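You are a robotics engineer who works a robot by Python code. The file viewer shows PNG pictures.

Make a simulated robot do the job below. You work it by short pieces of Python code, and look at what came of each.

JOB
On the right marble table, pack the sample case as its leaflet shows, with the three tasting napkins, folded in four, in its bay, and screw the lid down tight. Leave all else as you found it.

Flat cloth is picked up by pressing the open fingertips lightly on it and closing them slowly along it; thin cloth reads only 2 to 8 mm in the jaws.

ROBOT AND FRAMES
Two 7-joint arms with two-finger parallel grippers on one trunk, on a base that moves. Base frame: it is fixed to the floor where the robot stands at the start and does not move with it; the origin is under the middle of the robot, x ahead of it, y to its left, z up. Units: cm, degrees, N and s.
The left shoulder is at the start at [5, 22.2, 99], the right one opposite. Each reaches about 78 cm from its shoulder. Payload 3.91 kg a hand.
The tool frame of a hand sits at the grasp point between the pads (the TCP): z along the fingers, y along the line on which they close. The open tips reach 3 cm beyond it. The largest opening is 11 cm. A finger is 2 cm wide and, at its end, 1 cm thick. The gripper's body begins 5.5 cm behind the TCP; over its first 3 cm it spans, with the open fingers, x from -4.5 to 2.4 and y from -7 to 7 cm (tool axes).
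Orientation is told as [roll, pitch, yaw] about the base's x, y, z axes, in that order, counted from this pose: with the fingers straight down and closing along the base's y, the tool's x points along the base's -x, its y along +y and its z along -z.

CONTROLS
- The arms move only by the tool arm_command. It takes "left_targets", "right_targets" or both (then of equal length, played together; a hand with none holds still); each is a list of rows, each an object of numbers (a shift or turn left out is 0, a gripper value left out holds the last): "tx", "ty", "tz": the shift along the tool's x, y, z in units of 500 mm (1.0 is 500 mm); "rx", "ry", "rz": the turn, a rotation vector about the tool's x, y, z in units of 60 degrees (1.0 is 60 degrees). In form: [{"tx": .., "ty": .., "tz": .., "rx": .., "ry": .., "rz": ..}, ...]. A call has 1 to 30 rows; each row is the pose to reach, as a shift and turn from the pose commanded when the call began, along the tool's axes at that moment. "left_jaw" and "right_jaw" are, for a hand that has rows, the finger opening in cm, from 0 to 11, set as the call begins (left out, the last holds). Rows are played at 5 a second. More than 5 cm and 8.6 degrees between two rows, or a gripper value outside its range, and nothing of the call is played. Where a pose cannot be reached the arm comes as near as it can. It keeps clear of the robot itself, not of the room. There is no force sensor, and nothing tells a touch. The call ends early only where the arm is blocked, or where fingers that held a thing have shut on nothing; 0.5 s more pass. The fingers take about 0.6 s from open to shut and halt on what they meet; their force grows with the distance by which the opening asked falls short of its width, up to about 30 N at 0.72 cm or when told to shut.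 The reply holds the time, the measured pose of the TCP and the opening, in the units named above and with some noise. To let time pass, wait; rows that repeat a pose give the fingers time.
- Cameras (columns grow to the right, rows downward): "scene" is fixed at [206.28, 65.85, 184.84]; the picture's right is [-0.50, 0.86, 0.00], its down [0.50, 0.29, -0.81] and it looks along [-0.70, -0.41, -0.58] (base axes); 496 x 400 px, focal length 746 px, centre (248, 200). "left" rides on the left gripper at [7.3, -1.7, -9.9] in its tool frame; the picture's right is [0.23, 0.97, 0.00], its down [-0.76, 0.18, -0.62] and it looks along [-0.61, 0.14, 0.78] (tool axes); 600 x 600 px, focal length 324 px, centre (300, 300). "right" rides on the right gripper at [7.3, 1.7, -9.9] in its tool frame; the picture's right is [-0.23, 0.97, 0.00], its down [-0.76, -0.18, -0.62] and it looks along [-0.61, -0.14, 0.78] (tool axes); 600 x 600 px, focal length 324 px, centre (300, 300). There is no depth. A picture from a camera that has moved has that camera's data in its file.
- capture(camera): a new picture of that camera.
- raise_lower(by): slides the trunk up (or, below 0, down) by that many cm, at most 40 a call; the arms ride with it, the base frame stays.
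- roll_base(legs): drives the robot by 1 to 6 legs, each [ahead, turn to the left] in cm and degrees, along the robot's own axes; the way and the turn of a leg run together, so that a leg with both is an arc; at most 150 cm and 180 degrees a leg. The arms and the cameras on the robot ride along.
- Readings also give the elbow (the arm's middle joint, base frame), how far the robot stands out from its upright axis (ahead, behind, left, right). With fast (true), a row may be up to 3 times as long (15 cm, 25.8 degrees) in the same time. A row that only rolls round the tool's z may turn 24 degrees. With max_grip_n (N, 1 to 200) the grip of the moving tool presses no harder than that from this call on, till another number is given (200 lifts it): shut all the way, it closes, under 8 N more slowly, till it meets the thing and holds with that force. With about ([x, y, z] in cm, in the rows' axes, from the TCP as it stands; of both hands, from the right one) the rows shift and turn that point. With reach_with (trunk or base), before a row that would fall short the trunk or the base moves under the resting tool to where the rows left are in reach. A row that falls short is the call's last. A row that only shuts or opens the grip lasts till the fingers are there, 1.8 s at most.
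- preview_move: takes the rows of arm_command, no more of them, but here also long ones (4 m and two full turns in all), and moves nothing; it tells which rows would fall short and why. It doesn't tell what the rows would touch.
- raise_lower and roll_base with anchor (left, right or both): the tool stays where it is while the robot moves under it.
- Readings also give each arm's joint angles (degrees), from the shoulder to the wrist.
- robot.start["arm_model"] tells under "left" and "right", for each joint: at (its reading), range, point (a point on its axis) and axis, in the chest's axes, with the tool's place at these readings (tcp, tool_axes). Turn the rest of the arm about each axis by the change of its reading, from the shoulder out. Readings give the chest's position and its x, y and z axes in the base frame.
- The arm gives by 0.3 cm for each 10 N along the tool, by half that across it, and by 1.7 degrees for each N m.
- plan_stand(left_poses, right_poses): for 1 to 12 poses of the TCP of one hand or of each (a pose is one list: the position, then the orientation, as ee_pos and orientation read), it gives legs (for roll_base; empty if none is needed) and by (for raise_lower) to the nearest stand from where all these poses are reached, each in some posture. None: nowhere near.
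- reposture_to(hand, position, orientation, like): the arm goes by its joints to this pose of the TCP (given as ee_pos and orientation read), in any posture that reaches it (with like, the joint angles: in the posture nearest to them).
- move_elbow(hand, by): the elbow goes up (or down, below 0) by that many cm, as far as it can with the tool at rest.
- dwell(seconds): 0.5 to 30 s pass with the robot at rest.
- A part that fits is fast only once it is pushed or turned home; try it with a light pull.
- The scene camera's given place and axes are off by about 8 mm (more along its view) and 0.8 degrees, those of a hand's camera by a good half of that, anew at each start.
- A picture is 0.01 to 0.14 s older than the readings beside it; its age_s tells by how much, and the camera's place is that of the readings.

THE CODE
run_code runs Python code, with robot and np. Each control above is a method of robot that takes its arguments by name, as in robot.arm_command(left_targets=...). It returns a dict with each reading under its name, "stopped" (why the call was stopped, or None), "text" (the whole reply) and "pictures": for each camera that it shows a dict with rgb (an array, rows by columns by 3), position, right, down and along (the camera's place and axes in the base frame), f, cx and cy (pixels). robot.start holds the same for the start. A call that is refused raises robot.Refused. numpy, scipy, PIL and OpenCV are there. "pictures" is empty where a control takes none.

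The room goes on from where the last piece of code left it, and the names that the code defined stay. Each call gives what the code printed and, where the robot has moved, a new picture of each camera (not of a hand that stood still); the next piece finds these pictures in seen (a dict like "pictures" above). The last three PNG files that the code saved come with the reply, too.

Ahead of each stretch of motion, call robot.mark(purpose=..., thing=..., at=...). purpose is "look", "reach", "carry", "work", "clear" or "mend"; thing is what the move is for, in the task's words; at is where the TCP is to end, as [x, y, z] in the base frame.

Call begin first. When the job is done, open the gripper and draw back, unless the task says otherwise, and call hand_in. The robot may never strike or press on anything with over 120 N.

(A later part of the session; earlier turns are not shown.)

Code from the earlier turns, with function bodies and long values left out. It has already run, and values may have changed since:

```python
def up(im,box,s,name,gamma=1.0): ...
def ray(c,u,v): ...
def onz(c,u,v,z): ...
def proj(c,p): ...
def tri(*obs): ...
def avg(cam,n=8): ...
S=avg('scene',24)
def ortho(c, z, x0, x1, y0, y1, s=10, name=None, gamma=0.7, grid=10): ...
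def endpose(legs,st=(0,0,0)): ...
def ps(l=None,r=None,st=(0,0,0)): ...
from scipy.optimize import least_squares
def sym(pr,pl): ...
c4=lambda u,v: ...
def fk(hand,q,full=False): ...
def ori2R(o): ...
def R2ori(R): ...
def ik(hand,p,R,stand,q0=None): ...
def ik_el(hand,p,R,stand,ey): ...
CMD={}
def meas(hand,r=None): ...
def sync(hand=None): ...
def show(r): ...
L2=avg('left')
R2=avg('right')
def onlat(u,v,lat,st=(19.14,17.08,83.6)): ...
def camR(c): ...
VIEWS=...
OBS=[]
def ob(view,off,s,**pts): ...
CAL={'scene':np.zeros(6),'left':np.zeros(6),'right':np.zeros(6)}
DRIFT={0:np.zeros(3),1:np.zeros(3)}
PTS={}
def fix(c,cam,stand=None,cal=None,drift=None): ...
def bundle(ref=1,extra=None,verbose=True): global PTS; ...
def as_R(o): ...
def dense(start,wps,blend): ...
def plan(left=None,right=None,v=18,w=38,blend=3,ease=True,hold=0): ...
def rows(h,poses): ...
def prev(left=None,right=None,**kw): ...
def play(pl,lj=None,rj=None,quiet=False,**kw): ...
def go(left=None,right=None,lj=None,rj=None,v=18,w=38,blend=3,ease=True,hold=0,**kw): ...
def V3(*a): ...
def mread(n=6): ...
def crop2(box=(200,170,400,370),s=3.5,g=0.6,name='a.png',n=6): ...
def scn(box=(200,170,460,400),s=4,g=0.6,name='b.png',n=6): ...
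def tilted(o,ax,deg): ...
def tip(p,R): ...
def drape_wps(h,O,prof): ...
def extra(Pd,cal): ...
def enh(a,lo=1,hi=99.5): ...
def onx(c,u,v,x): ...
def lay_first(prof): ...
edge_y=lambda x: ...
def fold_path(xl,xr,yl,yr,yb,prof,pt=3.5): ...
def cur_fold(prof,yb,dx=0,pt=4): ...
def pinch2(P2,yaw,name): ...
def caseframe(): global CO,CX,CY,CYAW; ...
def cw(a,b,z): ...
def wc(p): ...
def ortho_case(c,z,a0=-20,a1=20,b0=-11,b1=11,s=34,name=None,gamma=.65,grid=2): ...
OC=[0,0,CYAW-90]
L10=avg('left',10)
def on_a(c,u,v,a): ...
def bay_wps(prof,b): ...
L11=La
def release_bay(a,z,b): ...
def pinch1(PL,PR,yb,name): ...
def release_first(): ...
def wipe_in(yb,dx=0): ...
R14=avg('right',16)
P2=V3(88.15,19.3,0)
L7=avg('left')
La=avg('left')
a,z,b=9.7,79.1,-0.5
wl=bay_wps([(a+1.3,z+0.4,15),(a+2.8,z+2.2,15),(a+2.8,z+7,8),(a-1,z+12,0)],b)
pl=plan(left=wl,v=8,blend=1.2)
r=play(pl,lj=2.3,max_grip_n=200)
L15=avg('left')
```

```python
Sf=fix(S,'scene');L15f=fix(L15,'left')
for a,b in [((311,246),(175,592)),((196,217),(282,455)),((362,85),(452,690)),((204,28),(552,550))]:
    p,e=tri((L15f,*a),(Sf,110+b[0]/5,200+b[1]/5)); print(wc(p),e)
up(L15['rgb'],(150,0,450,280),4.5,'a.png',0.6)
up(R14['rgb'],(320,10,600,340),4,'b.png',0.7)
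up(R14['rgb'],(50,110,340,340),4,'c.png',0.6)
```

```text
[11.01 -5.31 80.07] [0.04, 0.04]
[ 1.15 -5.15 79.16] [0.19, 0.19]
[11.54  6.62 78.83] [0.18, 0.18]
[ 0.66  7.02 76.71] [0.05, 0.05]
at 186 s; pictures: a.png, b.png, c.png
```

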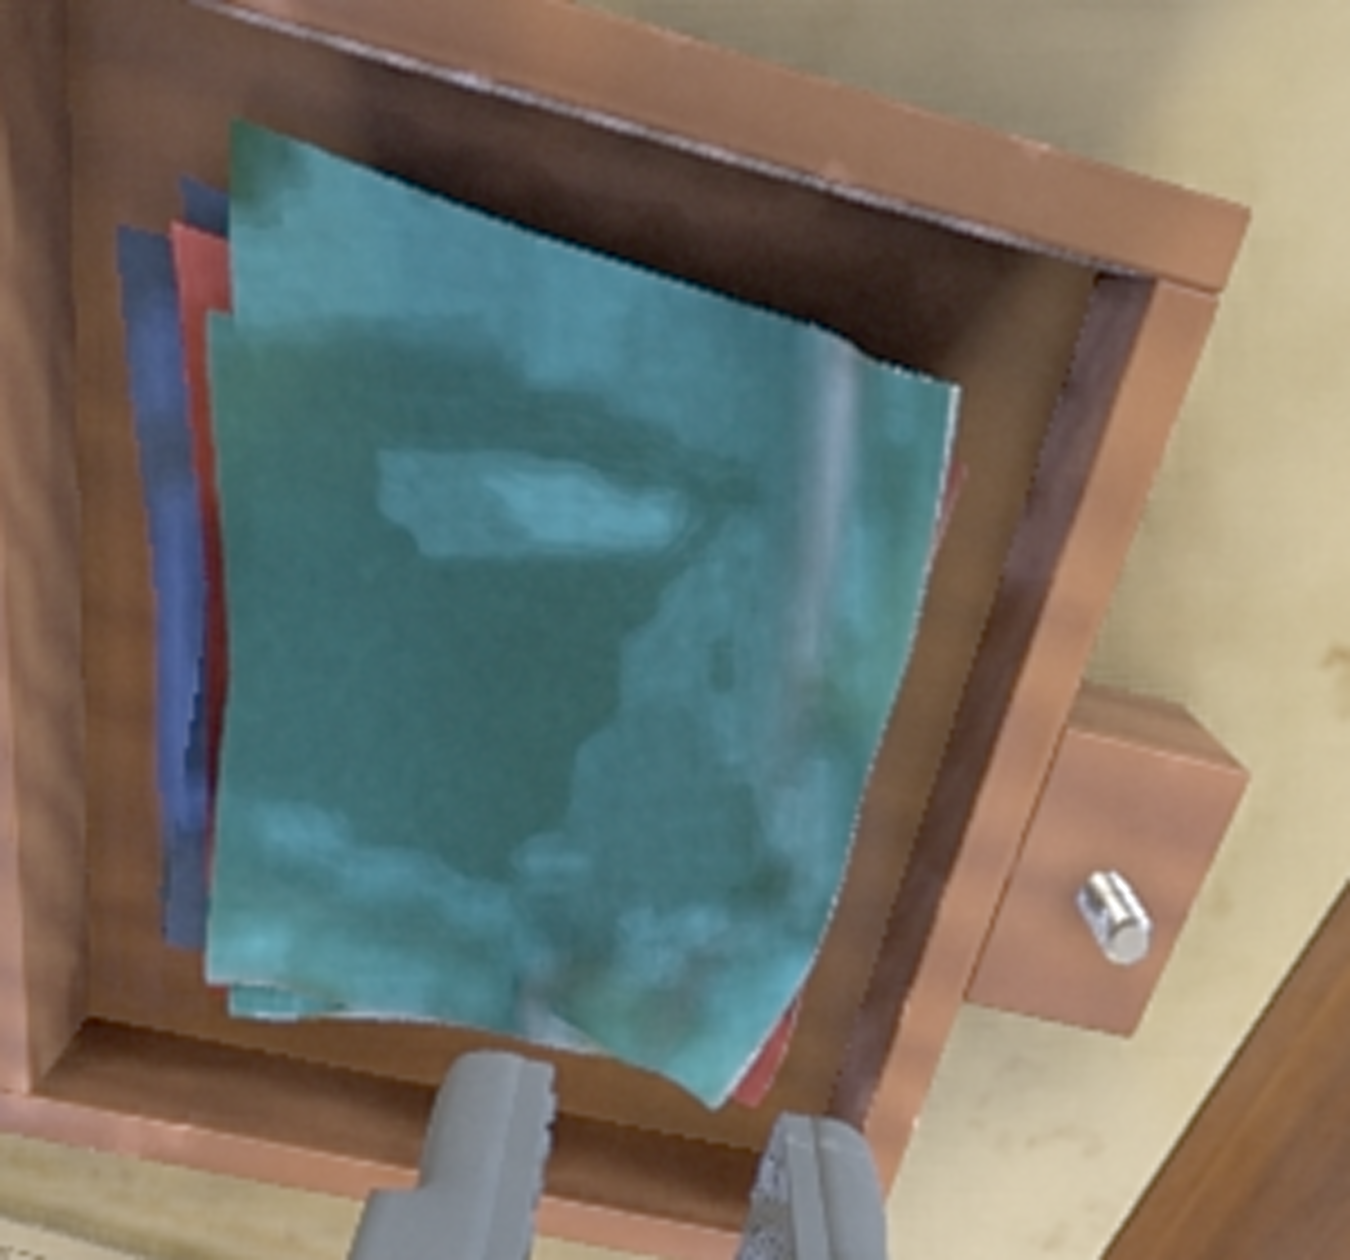

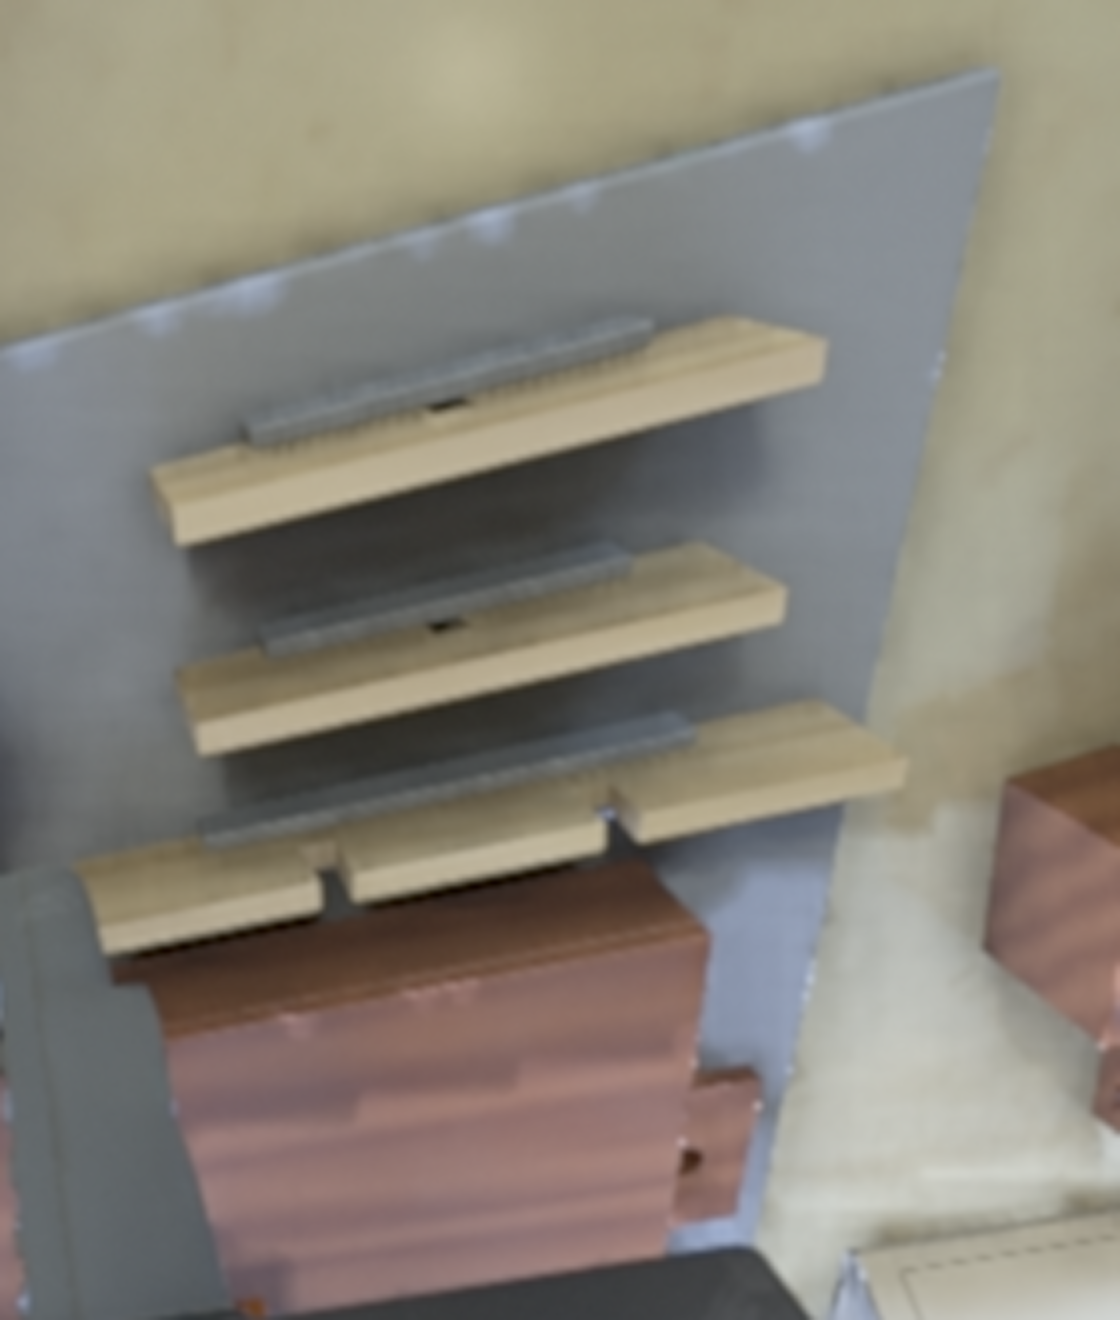

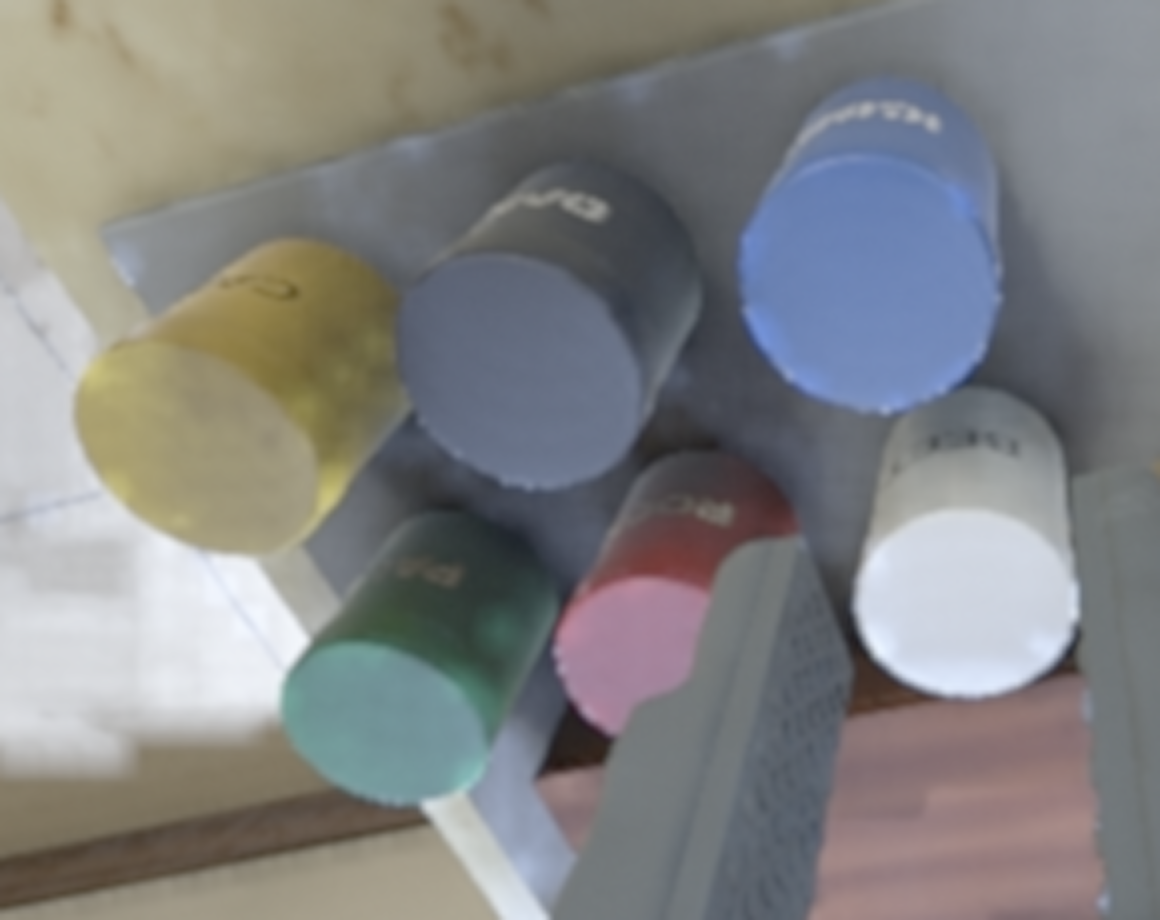

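```python
robot.mark(purpose='work',thing='tasting napkins: press the stack flat',at=[float(x) for x in cw(10.2,-3.8,80.7)])
wl=[tip(cw(8.4,-3.9,82.5),OC),tip(cw(9.4,-3.9,79.3),OC),tip(cw(10.2,-3.9,77.5),OC)]
r=go(left=wl,v=10,lj=1.3,blend=1.5)
robot.mark(purpose='clear',thing='tasting napkins, in the bay',at=[119,-3,93])
r=go(left=[tip(cw(10.2,-3.9,82),OC),tip(cw(8.5,0,91),OC)],v=14)
L15=avg('left'); ortho_case(fix(L15,'left'),78,name='a.png'); scn((110,200,310,390),5,name='c.png')
a=np.vstack([np.hstack([R2['rgb'][240:400,70:220],R2['rgb'][190:350,390:540]]),np.hstack([R14['rgb'][220:380,150:300],R14['rgb'][200:360,290:440]])])
up(a,(0,0,300,320),4.5,'b.png',0.55)
```

```text
t 188.1 left [120.96  -6.26  80.56] [-0.1, 0.0, -78.9] w 1.29 err [ 0.   -0.07  0.06] [-0.   0.1 -0.1] q [90.8, 32.5, -90.7, 42.7, -89.2, 90.4, -161.8] chest z 99.0
t 190.2 left [118.53  -2.74  94.04] [-0.1, 0.0, -78.8] w 1.29 err [-0.01 -0.05  0.04] [-0.   0.1  0. ] q [105.6, 36.4, -90.4, 54.6, -84.7, 104.4, -153.0] chest z 98.93
at 190 s; pictures: scene, left, a.png, c.png, b.png
```

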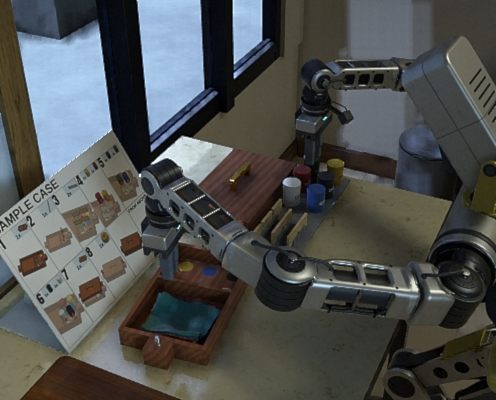

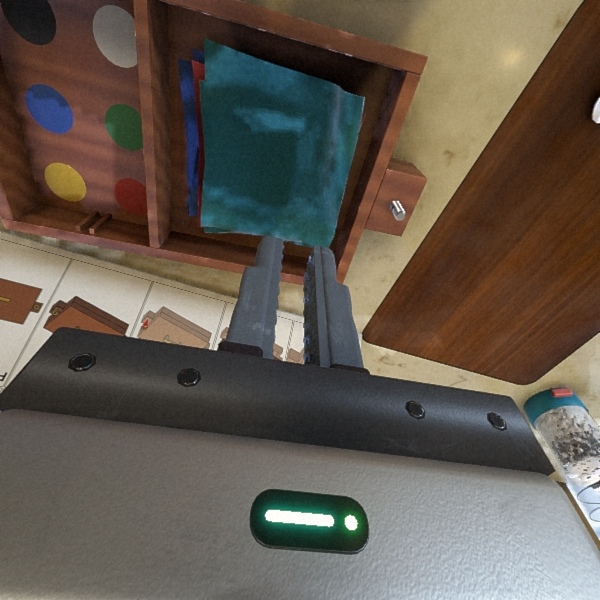

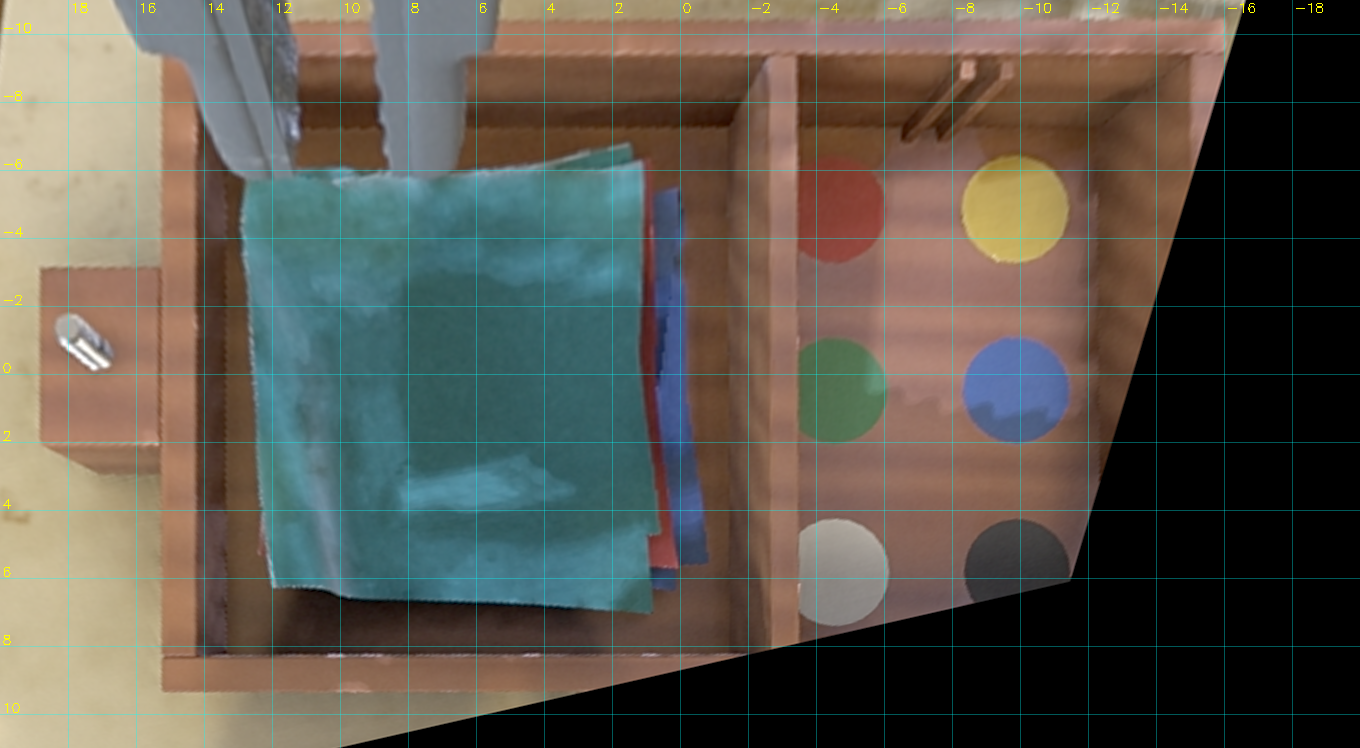

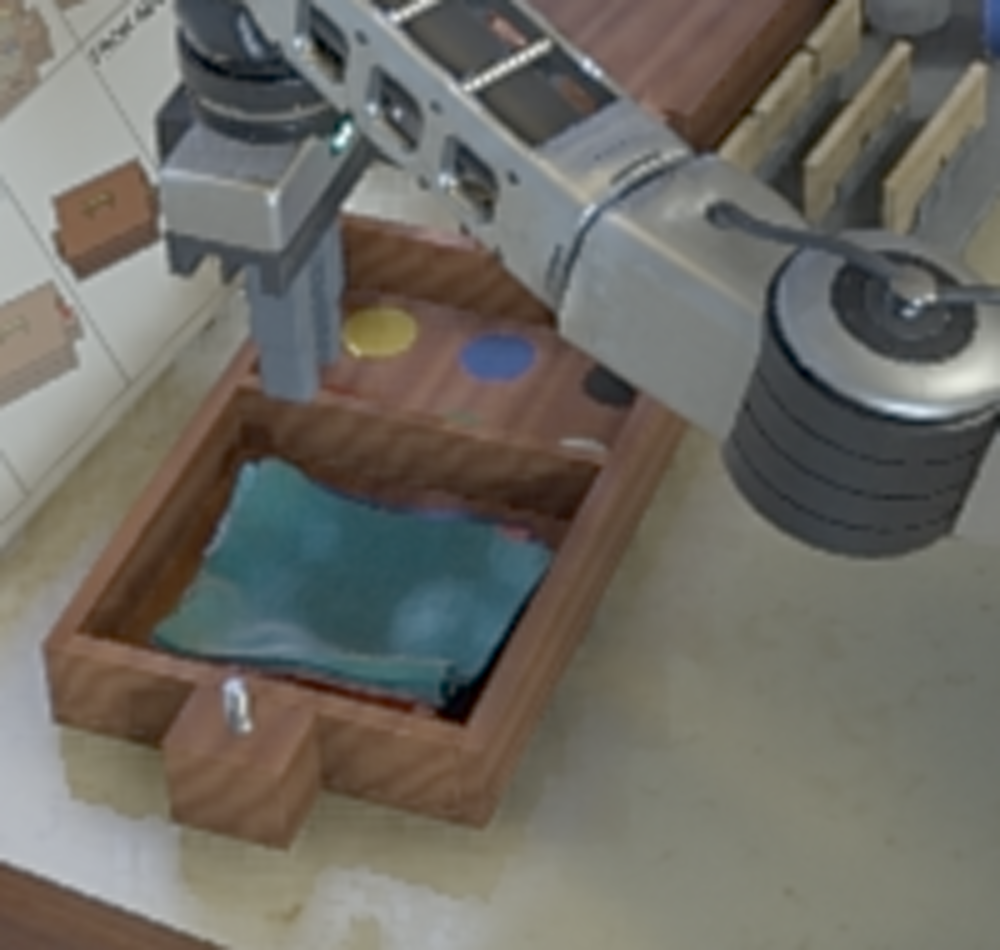

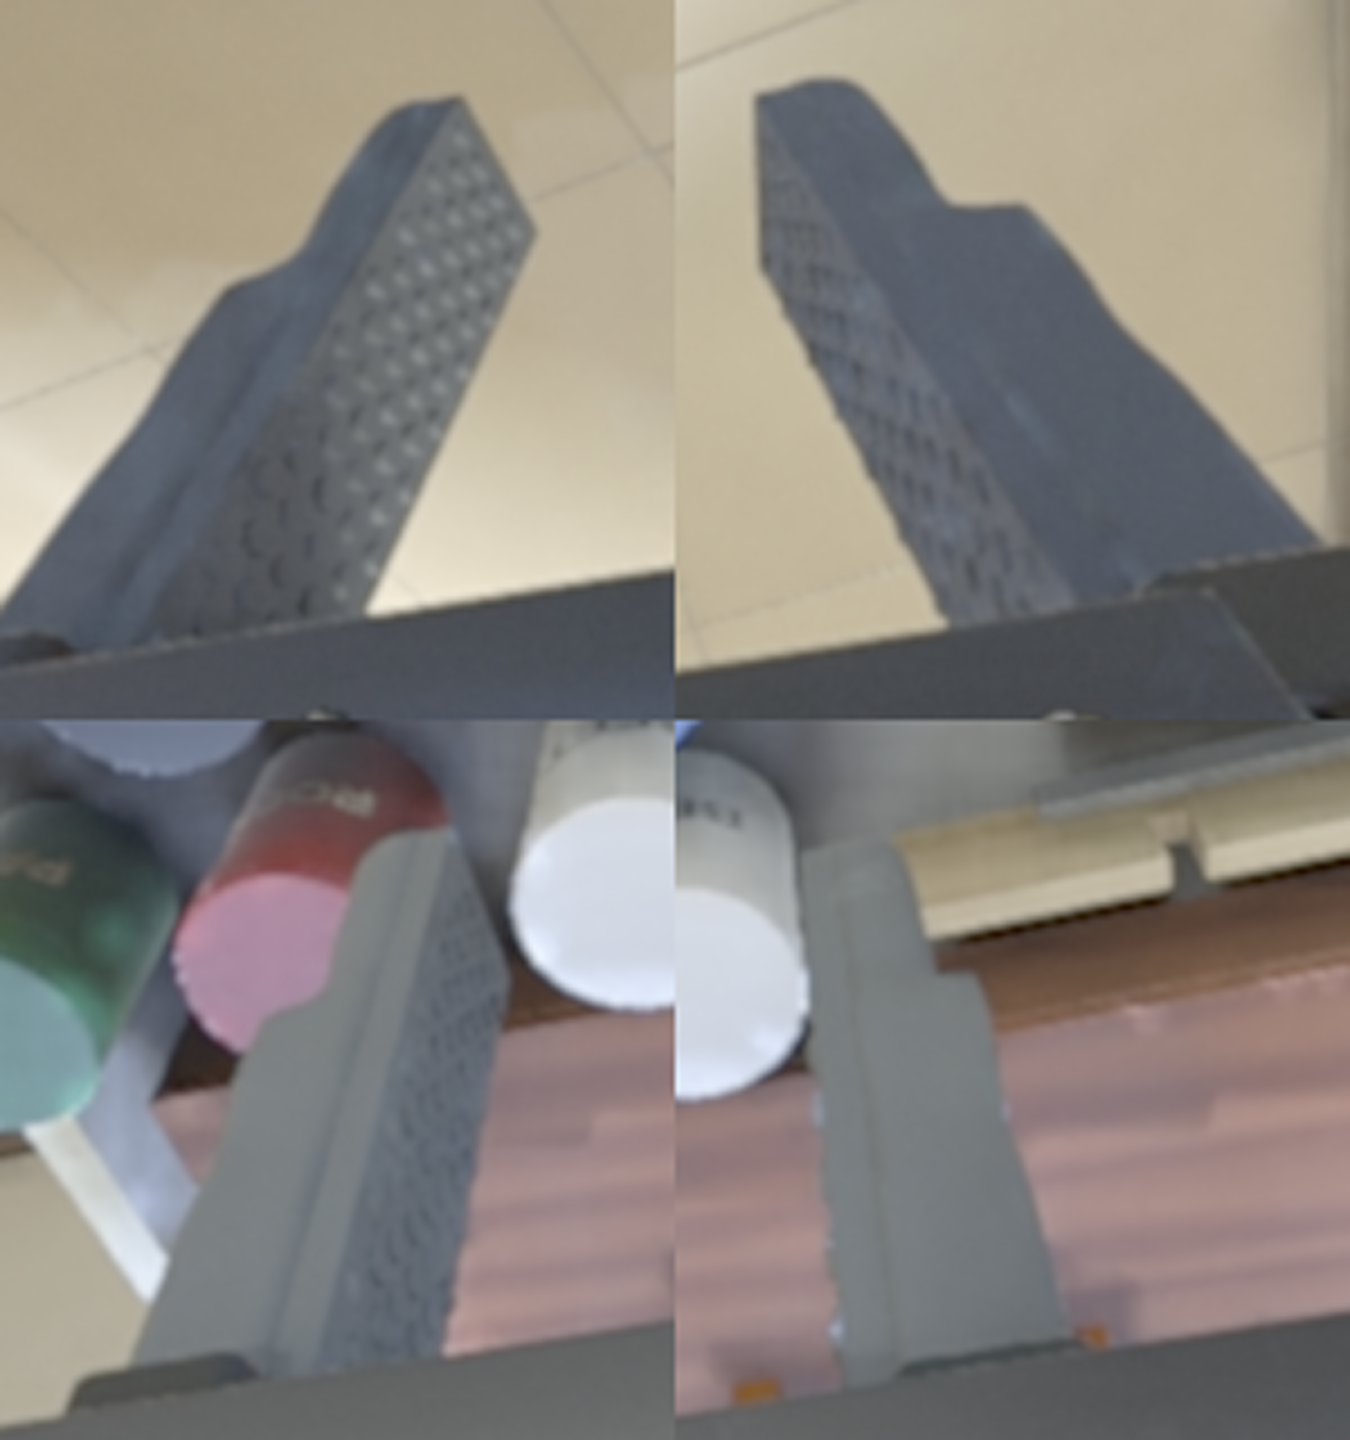

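```python
for h in (-37,-30,-25):
    st=(84.5,51.76,h,99); print('heading',h)
    q0=[110,60,-100,90,-75,90,-60]
    for nm,p,yaw in [('long',[78.1,-3.5,80.5],-176),('short',[77.9,4.7,80.5],-176),('slot',cw(-8.4,0,81),-78.8),('lap',cw(-8.4,2.9,81),-168.8),('tinY',[52,3,83],-130),('tinG',[52.5,-3.6,83],-130),('tinB',[65.3,3.8,83],-130),('cellR',cw(-5.5,-5.8,84),-124),('lid',[69,-15.9,83],-176),('lidC',cw(0,0,88),-168.8),('nut1',[86.7,-21.5,78.5],-90),('nut2',[53,-24,78.5],-176),('st1',cw(-16.6,0,83),-60),('st2',cw(16.6,0,83),-60)]:
        print('  ',nm,ik('right',p,ori2R([0,0,yaw]),st,q0))
up(L10['rgb'],(130,0,420,290),4.5,'a.png',0.65)
up(L11['rgb'],(280,0,580,400),3.3,'b.png',0.65)
a=np.vstack([np.hstack([L2['rgb'][190:350,80:230],L2['rgb'][240:400,370:520]]),np.hstack([L15['rgb'][220:380,180:330],L15['rgb'][220:380,260:410]])])
up(a,(0,0,300,320),4.5,'c.png',0.55)
```

```text
heading -37
   long (array([ 104.,  105., -100.,  116.,  -92.,   95.,  -30.]), 0.0)
   short (array([103., 112., -99., 134., -91.,  96., -19.]), 0.0)
   slot (array([ 102.,   58., -105.,   86.,  -83.,   86., -112.]), 0.0)
   lap (array([ 104.,   60., -107.,   93.,  -83.,   85.,  -16.]), 0.0)
   tinY (array([ 109.,  145.,  -83.,  111.,  -99.,  111., -123.]), 0.0)
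   tinG (array([  96.,  134.,  -85.,   98.,  -93.,  100., -123.]), 0.0)
   tinB (array([102., 135., -87., 128., -90., 104., -93.]), 0.0)
   cellR (array([ 102.,   46., -104.,   62.,  -80.,   89.,  -79.]), 0.0)
   lid (array([106., 100., -97.,  80., -94.,  98., -61.]), 0.0)
   lidC (array([ 108.,   41., -105.,   69.,  -77.,   92.,  -22.]), 0.0)
   nut1 (array([  98.,   67., -107.,   55.,  -82.,   84., -140.]), 0.0)
   nut2 (array([  89.,   79., -106.,    8.,  -73.,   87., -112.]), 0.51)
   st1 (array([ 106.,   72., -105.,   94.,  -85.,   91., -136.]), 0.0)
   st2 (array([  93.,   -1.,  -99.,    8.,  -80.,   91., -148.]), 1.65)
heading -30
   long (array([102., 117., -96., 118., -93.,  97., -33.]), 0.0)
   short (array([101., 126., -95., 137., -92.,  98., -23.]), 0.0)
   slot (array([ 104.,   71., -106.,   93.,  -85.,   87., -110.]), 0.0)
   lap (array([ 106.,   73., -107.,  100.,  -86.,   87.,  -15.]), 0.0)
   tinY (array([ 105.,  145.,  -81.,  100.,  -99.,  113., -128.]), 4.3)
   tinG (array([  93.,  144.,  -84.,   96.,  -92.,   98., -128.]), 0.0)
   tinB (array([110., 145., -86., 128., -94., 113., -99.]), 0.37)
   cellR (array([ 105.,   60., -106.,   71.,  -82.,   90.,  -76.]), 0.0)
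   lid (array([102., 111., -91.,  82., -96., 100., -63.]), 0.0)
   lidC (array([ 110.,   54., -106.,   78.,  -79.,   93.,  -18.]), 0.0)
   nut1 (array([ 102.,   80., -108.,   62.,  -85.,   85., -139.]), 0.0)
   nut2 (array([  90.,   88., -111.,    8.,  -69.,   86., -115.]), 0.61)
   st1 (array([ 108.,   85., -103.,   99.,  -88.,   94., -136.]), 0.0)
   st2 (array([  96.,   15., -101.,   26.,  -79.,   90., -139.]), 0.01)
heading -25
   long (array([101., 126., -94., 119., -93.,  97., -36.]), 0.0)
   short (array([100., 136., -93., 138., -92.,  98., -27.]), 0.0)
   slot (array([ 106.,   80., -106.,   97.,  -87.,   89., -110.]), 0.0)
   lap (array([ 106.,   82., -106.,  104.,  -88.,   90.,  -14.]), 0.0)
   tinY (array([ 102.,  145.,  -79.,   89., -100.,  113., -133.]), 7.23)
   tinG (array([ 109.,  145.,  -78.,   91., -106.,  113., -134.]), 1.22)
   tinB (array([105., 145., -83., 123., -92., 113., -98.]), 3.67)
   cellR (array([ 107.,   69., -106.,   76.,  -84.,   91.,  -74.]), 0.0)
   lid (array([ 99., 118., -87.,  82., -96., 100., -65.]), 0.0)
   lidC (array([ 112.,   63., -105.,   84.,  -81.,   95.,  -16.]), 0.0)
   nut1 (array([ 103.,   89., -107.,   65.,  -88.,   87., -139.]), 0.0)
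   nut2 (array([ 102.,   95., -107.,    8.,  -85.,   87., -116.]), 0.92)
   st1 (array([ 107.,   94., -101.,  102.,  -90.,   97., -136.]), 0.0)
   st2 (array([  97.,   29., -102.,   42.,  -80.,   89., -132.]), 0.0)
at 190 s; pictures: a.png, b.png, c.png
```

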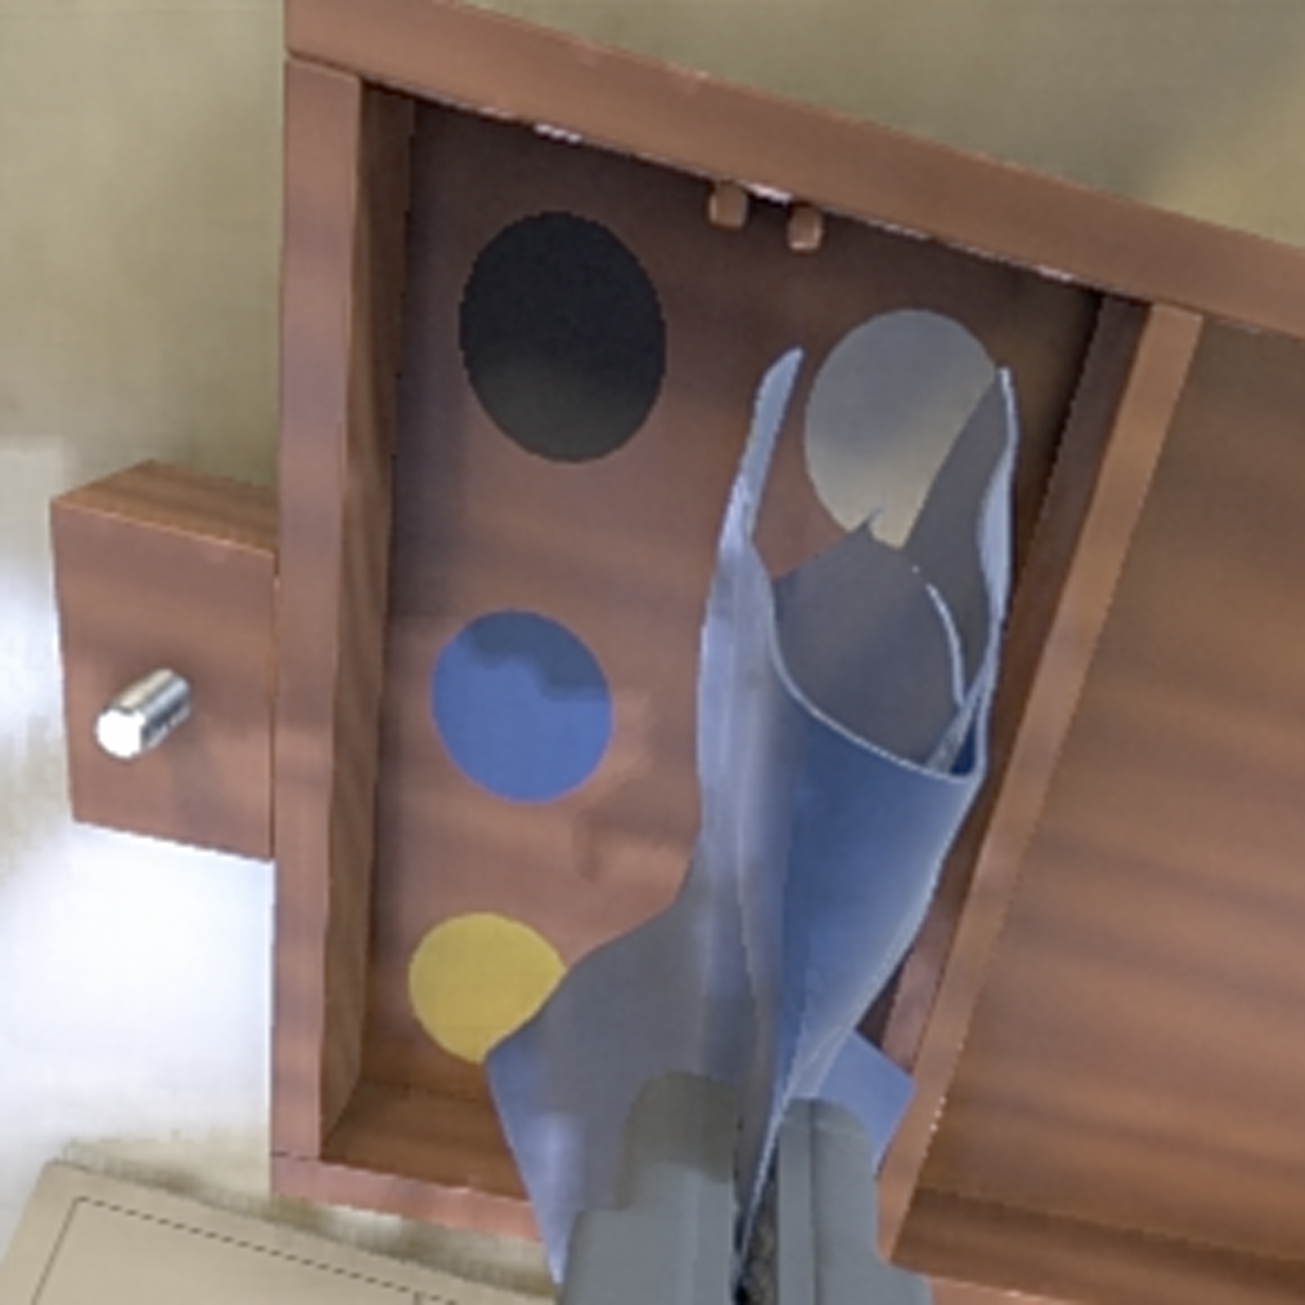

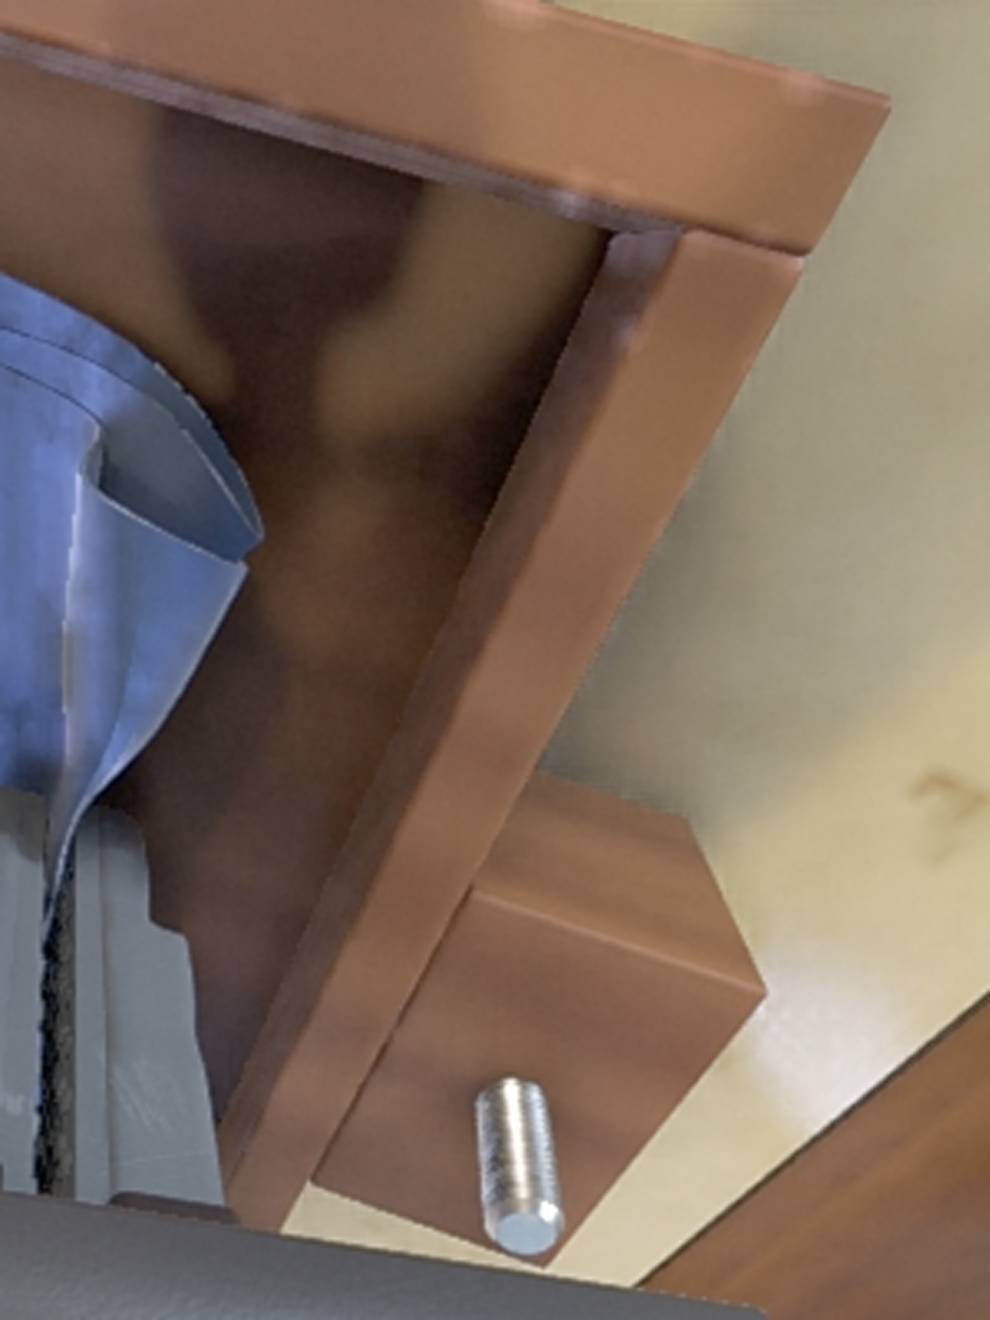

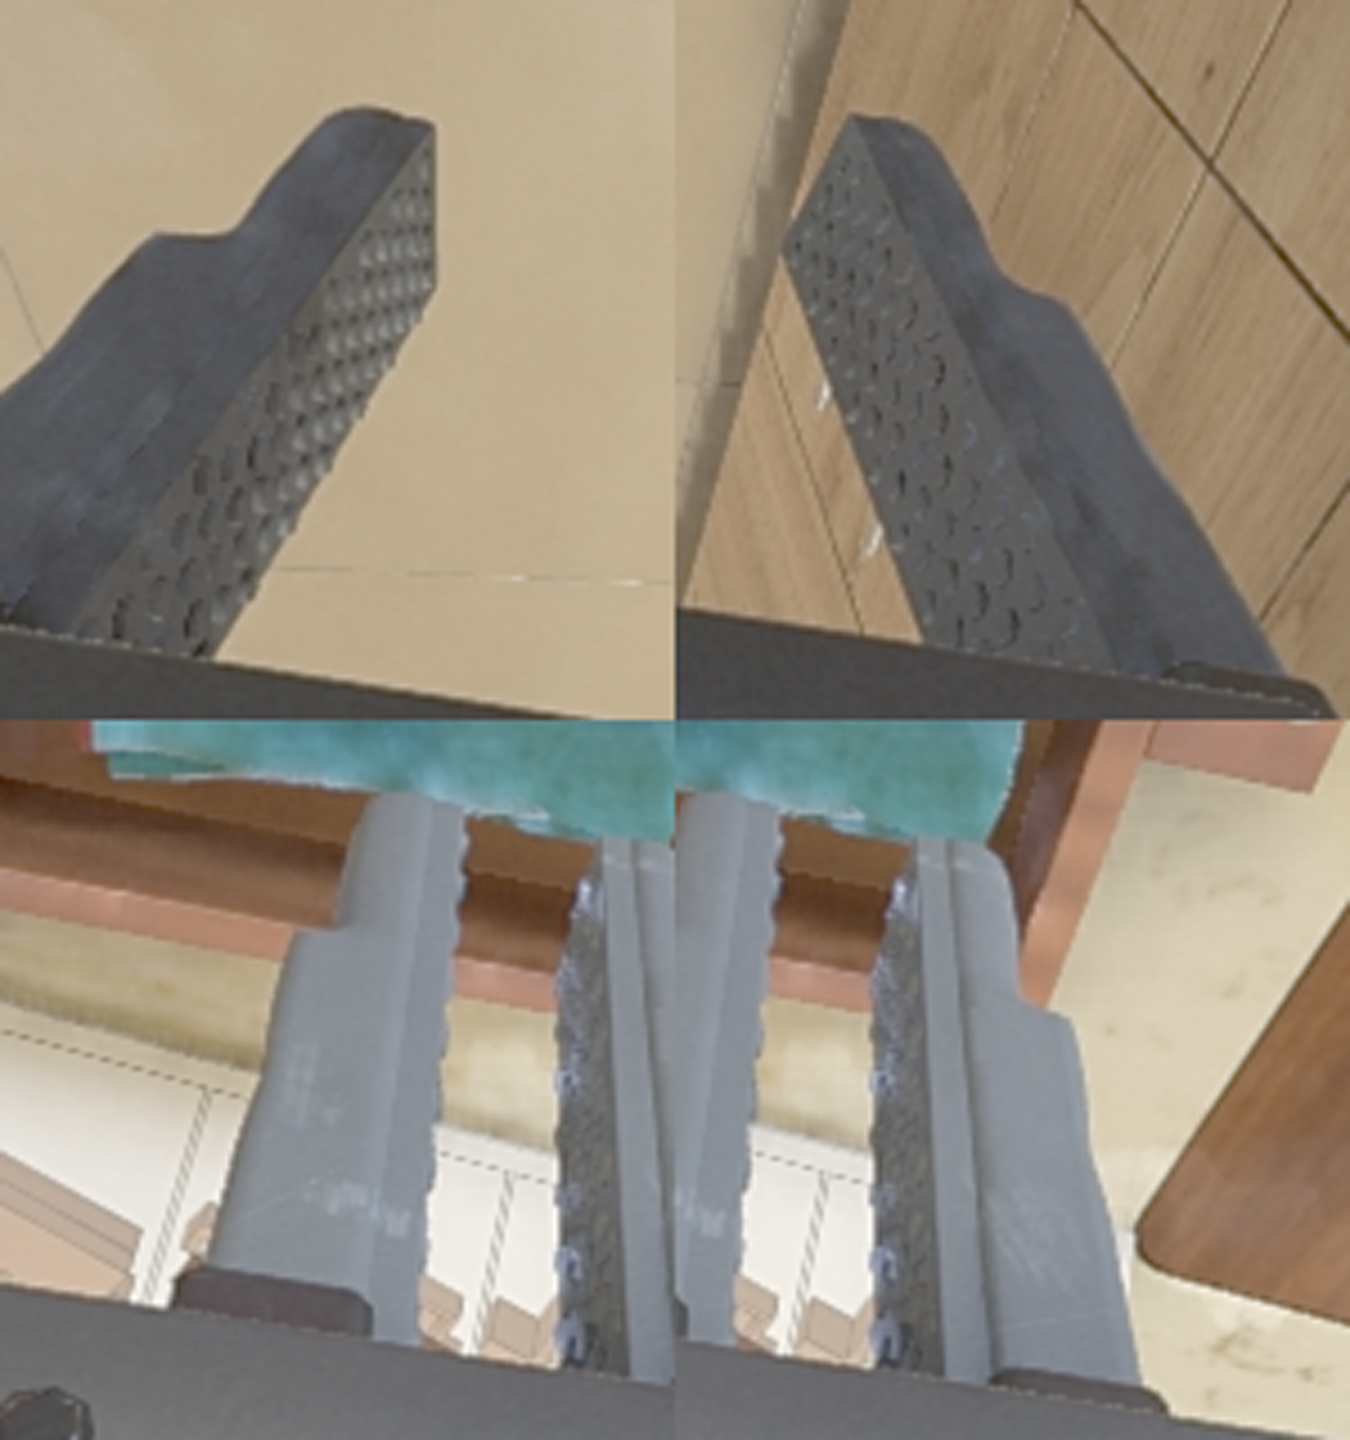

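```python
VIEWS.update(L10=(L10,'left',1),L11=(L11,'left',1),R14=(R14,'right',1))
ob('L10',(130,0),4.5,Ai=(362,76),Ci=(320,1159),C=(272,1196),e1a=(51,501),e1b=(76,822),P1=(1152,305),P2=(1203,318),P4=(891,1262),s1t=(120,733),dk=(563,339),db=(522,708))
ob('L11',(280,0),3.3,B=(892,98),Bi=(683,231),e2a=(767,992),s2t=(526,1232))
ob('L4',(230,150),4,Ai=(232,192),Ci=(198,707),Bi=(1345,285),P1=(683,228),P2=(713,232),P4=(566,730),e1a=(53,395),e1b=(56,547),e2a=(1372,492))
ob('R14',(320,10),4,matL=(1000,68),d1b=(176,546),d1a=(170,508),d1d=(825,378),d1c=(826,342),d2b=(199,756),d2a=(195,722),d2d=(783,622),d2c=(784,590),d3b=(106,955),d3n1=(322,906),d3n2=(355,904),d3n3=(605,850),d3n4=(638,843),d3d=(904,787),d3c=(906,760),A0=(1007,779),hole1=(691,1160))
ob('L4',(0,20),4,d1c=(651,346),d2c=(656,550),d2d=(654,583),d3n4=(570,730),d3c=(788,742),d3d=(784,773))
ob('R14',(50,110),4,tb=(871,285),tk=(521,371),ty=(198,451),tg=(385,723),tw=(966,604))
NOM={'left':([7.3,-1.7,-9.9],),'right':([7.3,1.7,-9.9],)}
def toolcam(cam,c,p,R):  # nominal camera in the tool frame from a picture and the reading
    return dict(position=R.T@(c['position']-p),right=R.T@c['right'],down=R.T@c['down'],along=R.T@c['along'],f=c['f'],cx=c['cx'],cy=c['cy'])
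TC={h:toolcam(h,avg(h,10),*meas(h)) for h in ('left','right')}
for h in TC: print(h,{k:np.round(v,3) for k,v in TC[h].items()})
def lookcam(pos):
    pos=np.array(pos,float); return pos
FING={'right':[((1,-5.51,3),(172.4,261.3)),((-1,-5.51,3),(189.6,291.6)),((1,5.51,3),(407.8,211.3)),((-1,5.51,3),(409.3,248.2)),((1,-1.515,3),(249.3,243.8)),((-1,-1.515,3),(263.6,276.7)),((1,1.515,3),(318.2,229.6))],
      'left':[((1,-5.51,3),(176.7,217.1)),((-1,-5.51,3),(176.9,253.6)),((1,5.51,3),(409.6,265.3)),((-1,5.51,3),(393.8,295.1)),((1,-.645,3),(283.6,239.1)),((1,.645,3),(313.3,246.7))]}
for h in FING:
    c=fix(TC[h],h); print(h,[(proj(c,p)-uv).round(1).tolist() for p,uv in FING[h]])
    def f(x):
        c=fix(TC[h],h,cal={h:x[:6]}); return np.r_[np.concatenate([proj(c,np.array(p)*[x[6],1,1]+[0,np.sign(p[1])*x[7],0])-uv for p,uv in FING[h]])/0.5,x[:3]/0.4,x[3:6]/0.6]
    rr=least_squares(f,np.r_[np.zeros(6),1,0]); print(rr.x.round(2),np.abs(rr.fun).max())
```

```text
left {'position': array([ 7.32 , -1.718, -9.937]), 'right': array([ 0.226,  0.974, -0.001]), 'down': array([-0.762,  0.176, -0.623]), 'along': array([-0.606,  0.142,  0.782]), 'f': np.float64(323.6), 'cx': np.float64(300.0), 'cy': np.float64(300.0)}
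right {'position': array([  7.296,   1.659, -10.016]), 'right': array([-0.227,  0.974,  0.   ]), 'down': array([-0.762, -0.178, -0.623]), 'along': array([-0.606, -0.141,  0.783]), 'f': np.float64(323.6), 'cx': np.float64(300.0), 'cy': np.float64(300.0)}
right [[2.8, 1.9], [3.5, 3.2], [-0.5, 2.5], [-0.9, 4.5], [4.3, 2.7], [2.6, 3.8], [-1.0, 3.4]]
[ 0.6  -0.12 -0.68 -0.18 -0.12  0.06  0.96  0.1 ] 2.282823705731289
left [[-1.1, -2.5], [-1.0, -0.4], [-2.7, -2.4], [-2.9, -0.2], [-0.4, -2.0], [-3.1, -4.0]]
[ 0.32 -0.16 -0.93  0.17 -0.18 -0.05  0.95  0.07] 2.3151622086272616
at 190 s; pictures: none, as the robot has not moved
```

```python
pp=np.array([robot.capture(camera='right')['pictures']['right']['position'] for i in range(8)]); print(pp.std(0))
for h,s in (('left',-1),('right',1)): TC[h]['position']=V3(7.3,1.7*s,-9.93)
def extra(Pd,cal):
    zs=np.array([Pd[n][2] for n in ('bfl','bfr','bnl','bnr','gfr','gnl','gnr','rfr','rnr')])
    zt=np.array([Pd[n][2] for n in ('tcorner','A0','B0')])
    zr=np.array([Pd[n][2] for n in ('A','B','C','D','Ai','Bi','Ci','e1a','e1b','e2a')])
    zd=np.array([Pd[n][2] for n in Pd if n[:2] in ('d1','d2','d3')])
    res=[(zs-zs.mean())/0.08,[(zs.mean()-75.05)/0.15],(zt-zs.mean()+0.1)/0.1,(zr-zr.mean())/0.03,(zd-zd.mean())/0.03]
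    for h in FING:
        c=fix(TC[h],h,cal=cal); res.append(np.concatenate([proj(c,np.array(p)*[.96,1,1]+[0,np.sign(p[1])*.08,0])-uv for p,uv in FING[h]])/0.6)
        res.append(np.zeros(0))
    return np.concatenate(res)
import inspect
src=inspect.getsource(bundle) if False else None
_ls=least_squares
def bundle(ref=1,extra=None,verbose=True):
    global PTS
    from collections import Counter
    cnt=Counter(o[1] for o in OBS); names=sorted(n for n in cnt if cnt[n]>1)
    obs=[o for o in OBS if o[1] in names]; stands=sorted({v[2] for v in VIEWS.values() if v[2] is not None and v[2]!=ref})
    for s in stands: DRIFT.setdefault(s,np.zeros(3))
    DRIFT[ref]=np.zeros(3); cams=['scene','left','right']
    vs=[v for v in VIEWS if VIEWS[v][1]!='scene']
    p0=[tri(*[(fix(*VIEWS[o[0]]),o[2],o[3]) for o in obs if o[1]==n])[0] for n in names]
    x0=np.r_[np.concatenate([CAL[c] for c in cams]),np.concatenate([DRIFT[s] for s in stands]),np.zeros(3*len(vs)),np.ravel(p0)]
    n1=18+3*len(stands); n0=n1+3*len(vs); idx={n:i for i,n in enumerate(names)}
    byv={v:[o for o in obs if o[0]==v] for v in VIEWS}
    IX={v:[idx[o[1]] for o in os] for v,os in byv.items()}; UVs={v:np.array([o[2:4] for o in os]) for v,os in byv.items()}
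    def un(x): return {c:x[6*i:6*i+6] for i,c in enumerate(cams)},{ref:np.zeros(3),**{s:x[18+3*i:21+3*i] for i,s in enumerate(stands)}},x[n0:].reshape(-1,3)
    def f(x):
        cal,dr,Pp=un(x); res=[]; off=dict(zip(vs,x[n1:n0].reshape(-1,3)))
        for v,os in byv.items():
            if not os: continue
            c=fix(*VIEWS[v],cal=cal,drift=dr)
            res.append(((proj(c,Pp[IX[v]]-off.get(v,0))-UVs[v])/0.6).ravel())
        res+= [cal['scene']/[.7,.7,1.2,.6,.6,.6],cal['left']/[.5,.5,.8,.5,.5,.5],cal['right']/[.5,.5,.8,.5,.5,.5],x[n1:n0]/0.06]+[dr[s]/[1.5,1.5,1] for s in stands]
        if extra: res.append(extra({n:Pp[i] for n,i in idx.items()},cal))
        return np.concatenate(res)
    r=least_squares(f,x0,loss='soft_l1',f_scale=2.,max_nfev=30)
    cal,dr,Pp=un(r.x); CAL.update(cal); DRIFT.update(dr); PTS={n:Pp[i] for n,i in idx.items()}
    k=0;bad=[]
    for v,os in byv.items():
        for o in os:
            e=r.fun[k:k+2]*0.6;k+=2
            if np.linalg.norm(e)>1.3: bad.append((v,o[1],e.round(1).tolist()))
    print('rms',np.sqrt(np.mean(r.fun[:k]**2))*0.6,'bad',bad)
    for c in cams: print(c,CAL[c].round(2))
    print({s:DRIFT[s].round(2) for s in DRIFT}); print(dict(zip(vs,r.x[n1:n0].reshape(-1,3).round(2).tolist())))
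    if verbose:
        for n in names: print(n,PTS[n].round(2),end='; ')
        print()
bundle(extra=extra)
caseframe(); print(CO,CYAW,{k:wc(PTS[k]).tolist() for k in ('A','B','C','D','Ai','Bi','Ci','P1','P2','P4','e1a','e1b','e2a','s1t','s2t','dk','db','dy')})
for a,b in [('d1a','d1c'),('d1b','d1d'),('d2b','d2d'),('d3b','d3d'),('d1a','d1b'),('d1c','d1d'),('d2c','d2d'),('d3c','d3d'),('d3n1','d3n2'),('d3n3','d3n4'),('d3b','d3n1'),('d3n4','d3d'),('d3n2','d3n3')]: print(a,b,round(np.linalg.norm((PTS[a]-PTS[b])[:2]),2),end='; ')
ortho_case(fix(L10,'left'),PTS['A'][2],-16,0,4,12,80,'a.png',0.6,0.5)
```

```text
[0.00000000e+00 1.77635684e-15 2.84217094e-14]
rms 4.823838424943542 bad [('S', 'matL', [1.9, 0.0]), ('S', 'gnr', [0.5, -1.2]), ('S', 'gnl', [-1.0, 0.8]), ('L0', 'gfr', [-1.5, -0.5]), ('R0', 'ty', [-1.2, 1.2]), ('L4', 'A0', [-0.2, 9.1]), ('L4', 'd3c', [-1.0, 1.3]), ('R4', 'matL', [0.5, -1.8]), ('R4', 'A0', [-8.4, 4.7]), ('R4', 'd3n1', [-0.2, -1.5]), ('L6', 'matL', [0.1, 2.3]), ('R14', 'd3b', [-3.7, 0.4]), ('R14', 'A0', [38.7, -77.2])]
scene [-0.71 -0.47 -0.22  0.64  0.3   0.65]
left [ 0.39 -0.05 -0.97  0.6  -0.46  0.02]
right [ 0.6  -0.02 -0.67  0.01 -0.28  0.06]
{0: array([ 0.13, -0.07, -0.16]), 1: array([0., 0., 0.])}
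{'L0': [-0.01, 0.05, -0.02], 'R0': [0.03, -0.04, 0.01], 'L1': [-0.02, -0.01, 0.01], 'L4': [-0.06, -0.01, 0.05], 'R4': [-0.06, -0.06, -0.0], 'L5': [0.05, 0.12, -0.03], 'R5': [0.04, -0.04, -0.01], 'L6': [-0.0, -0.01, 0.02], 'R6': [0.07, -0.03, -0.05], 'L10': [-0.04, -0.0, -0.02], 'L11': [-0.0, 0.04, -0.03], 'R14': [-0.0, 0.03, 0.06]}
A [93.69  1.87 79.47]; A0 [94.    0.42 73.56]; Ai [94.85  1.08 79.48]; B [122.77   7.6   79.47]; B0 [122.63   7.63  75.19]; Bi [122.04   6.43  79.46]; C [ 97.38 -16.44  79.47]; Ci [ 98.08 -15.27  79.47]; D [126.42 -10.64  79.47]; P1 [105.62   3.17  79.38]; P2 [106.32   3.32  79.51]; P4 [109.45 -12.65  79.85]; bfl [100.45   9.25  75.19]; bfr [75.54  8.16 75.13]; bnl [99.21 33.9  75.14]; bnr [74.19 32.95 75.17]; d1a [72.36  4.71 79.26]; d1b [72.37  4.14 79.26]; d1c [83.13  5.41 79.26]; d1d [83.23  4.83 79.27]; d2a [72.61  0.77 79.25]; d2b [72.62  0.11 79.27]; d2c [83.36  1.42 79.26]; d2d [83.43  0.79 79.28]; d3b [70.05 -4.03 79.29]; d3c [86.51 -2.37 79.26]; d3d [86.6  -3.02 79.27]; d3n1 [75.05 -3.73 79.28]; d3n2 [75.72 -3.68 79.27]; d3n3 [80.84 -3.37 79.28]; d3n4 [81.51 -3.35 79.27]; db [98.99 -6.59 75.84]; dk [97.83 -0.91 75.73]; dy [100.11 -12.28  75.79]; e1a [91.74 -5.56 79.47]; e1b [ 92.71 -10.37  79.47]; e2a [127.39   1.53  79.47]; gfl [73.08  7.44 75.76]; gfr [48.2   6.27 75.15]; gnl [71.91 32.03 75.09]; gnr [46.88 31.01 75.15]; hole1 [ 85.63 -14.61  76.89]; hole2 [ 52.42 -16.85  76.62]; matL [87.05  8.26 75.65]; nut1 [ 86.49 -21.61  77.44]; rfr [102.82  10.04  75.1 ]; rnr [101.48  34.79  75.11]; s1b [93.74 -7.62 79.37]; s1t [93.76 -7.74 81.42]; s2b [126.31  -1.23  79.74]; s2t [126.25  -1.19  81.69]; tb [65.29  3.72 81.78]; tcorner [44.46 32.41 74.91]; tg [52.5  -3.69 81.74]; tk [58.75  3.35 81.87]; tr [59.24 -3.06 81.73]; tw [65.71 -2.94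 81.81]; ty [52.08  2.95 81.86]; 
[110.06157024  -4.40122007   0.        ] 11.221855007364766 {'A': [-14.84, 9.34, 79.47], 'B': [14.8, 9.3, 79.47], 'C': [-14.79, -9.34, 79.47], 'D': [14.83, -9.3, 79.47], 'Ai': [-13.85, 8.33, 79.48], 'Bi': [13.86, 8.29, 79.46], 'Ci': [-13.87, -8.33, 79.47], 'P1': [-2.89, 8.29, 79.38], 'P2': [-2.17, 8.31, 79.51], 'P4': [-2.21, -7.98, 79.85], 'e1a': [-18.2, 2.43, 79.47], 'e1b': [-18.18, -2.48, 79.47], 'e2a': [18.15, 2.44, 79.47], 's1t': [-16.64, -0.1, 81.42], 's2t': [16.5, 0.0, 81.69], 'dk': [-11.32, 5.81, 75.73], 'db': [-11.29, 0.01, 75.84], 'dy': [-11.29, -5.79, 75.79]}
d1a d1c 10.79; d1b d1d 10.88; d2b d2d 10.83; d3b d3d 16.58; d1a d1b 0.57; d1c d1d 0.59; d2c d2d 0.63; d3c d3d 0.65; d3n1 d3n2 0.68; d3n3 d3n4 0.67; d3b d3n1 5.01; d3n4 d3d 5.1; d3n2 d3n3 5.13;
at 190 s; pictures: a.png
```

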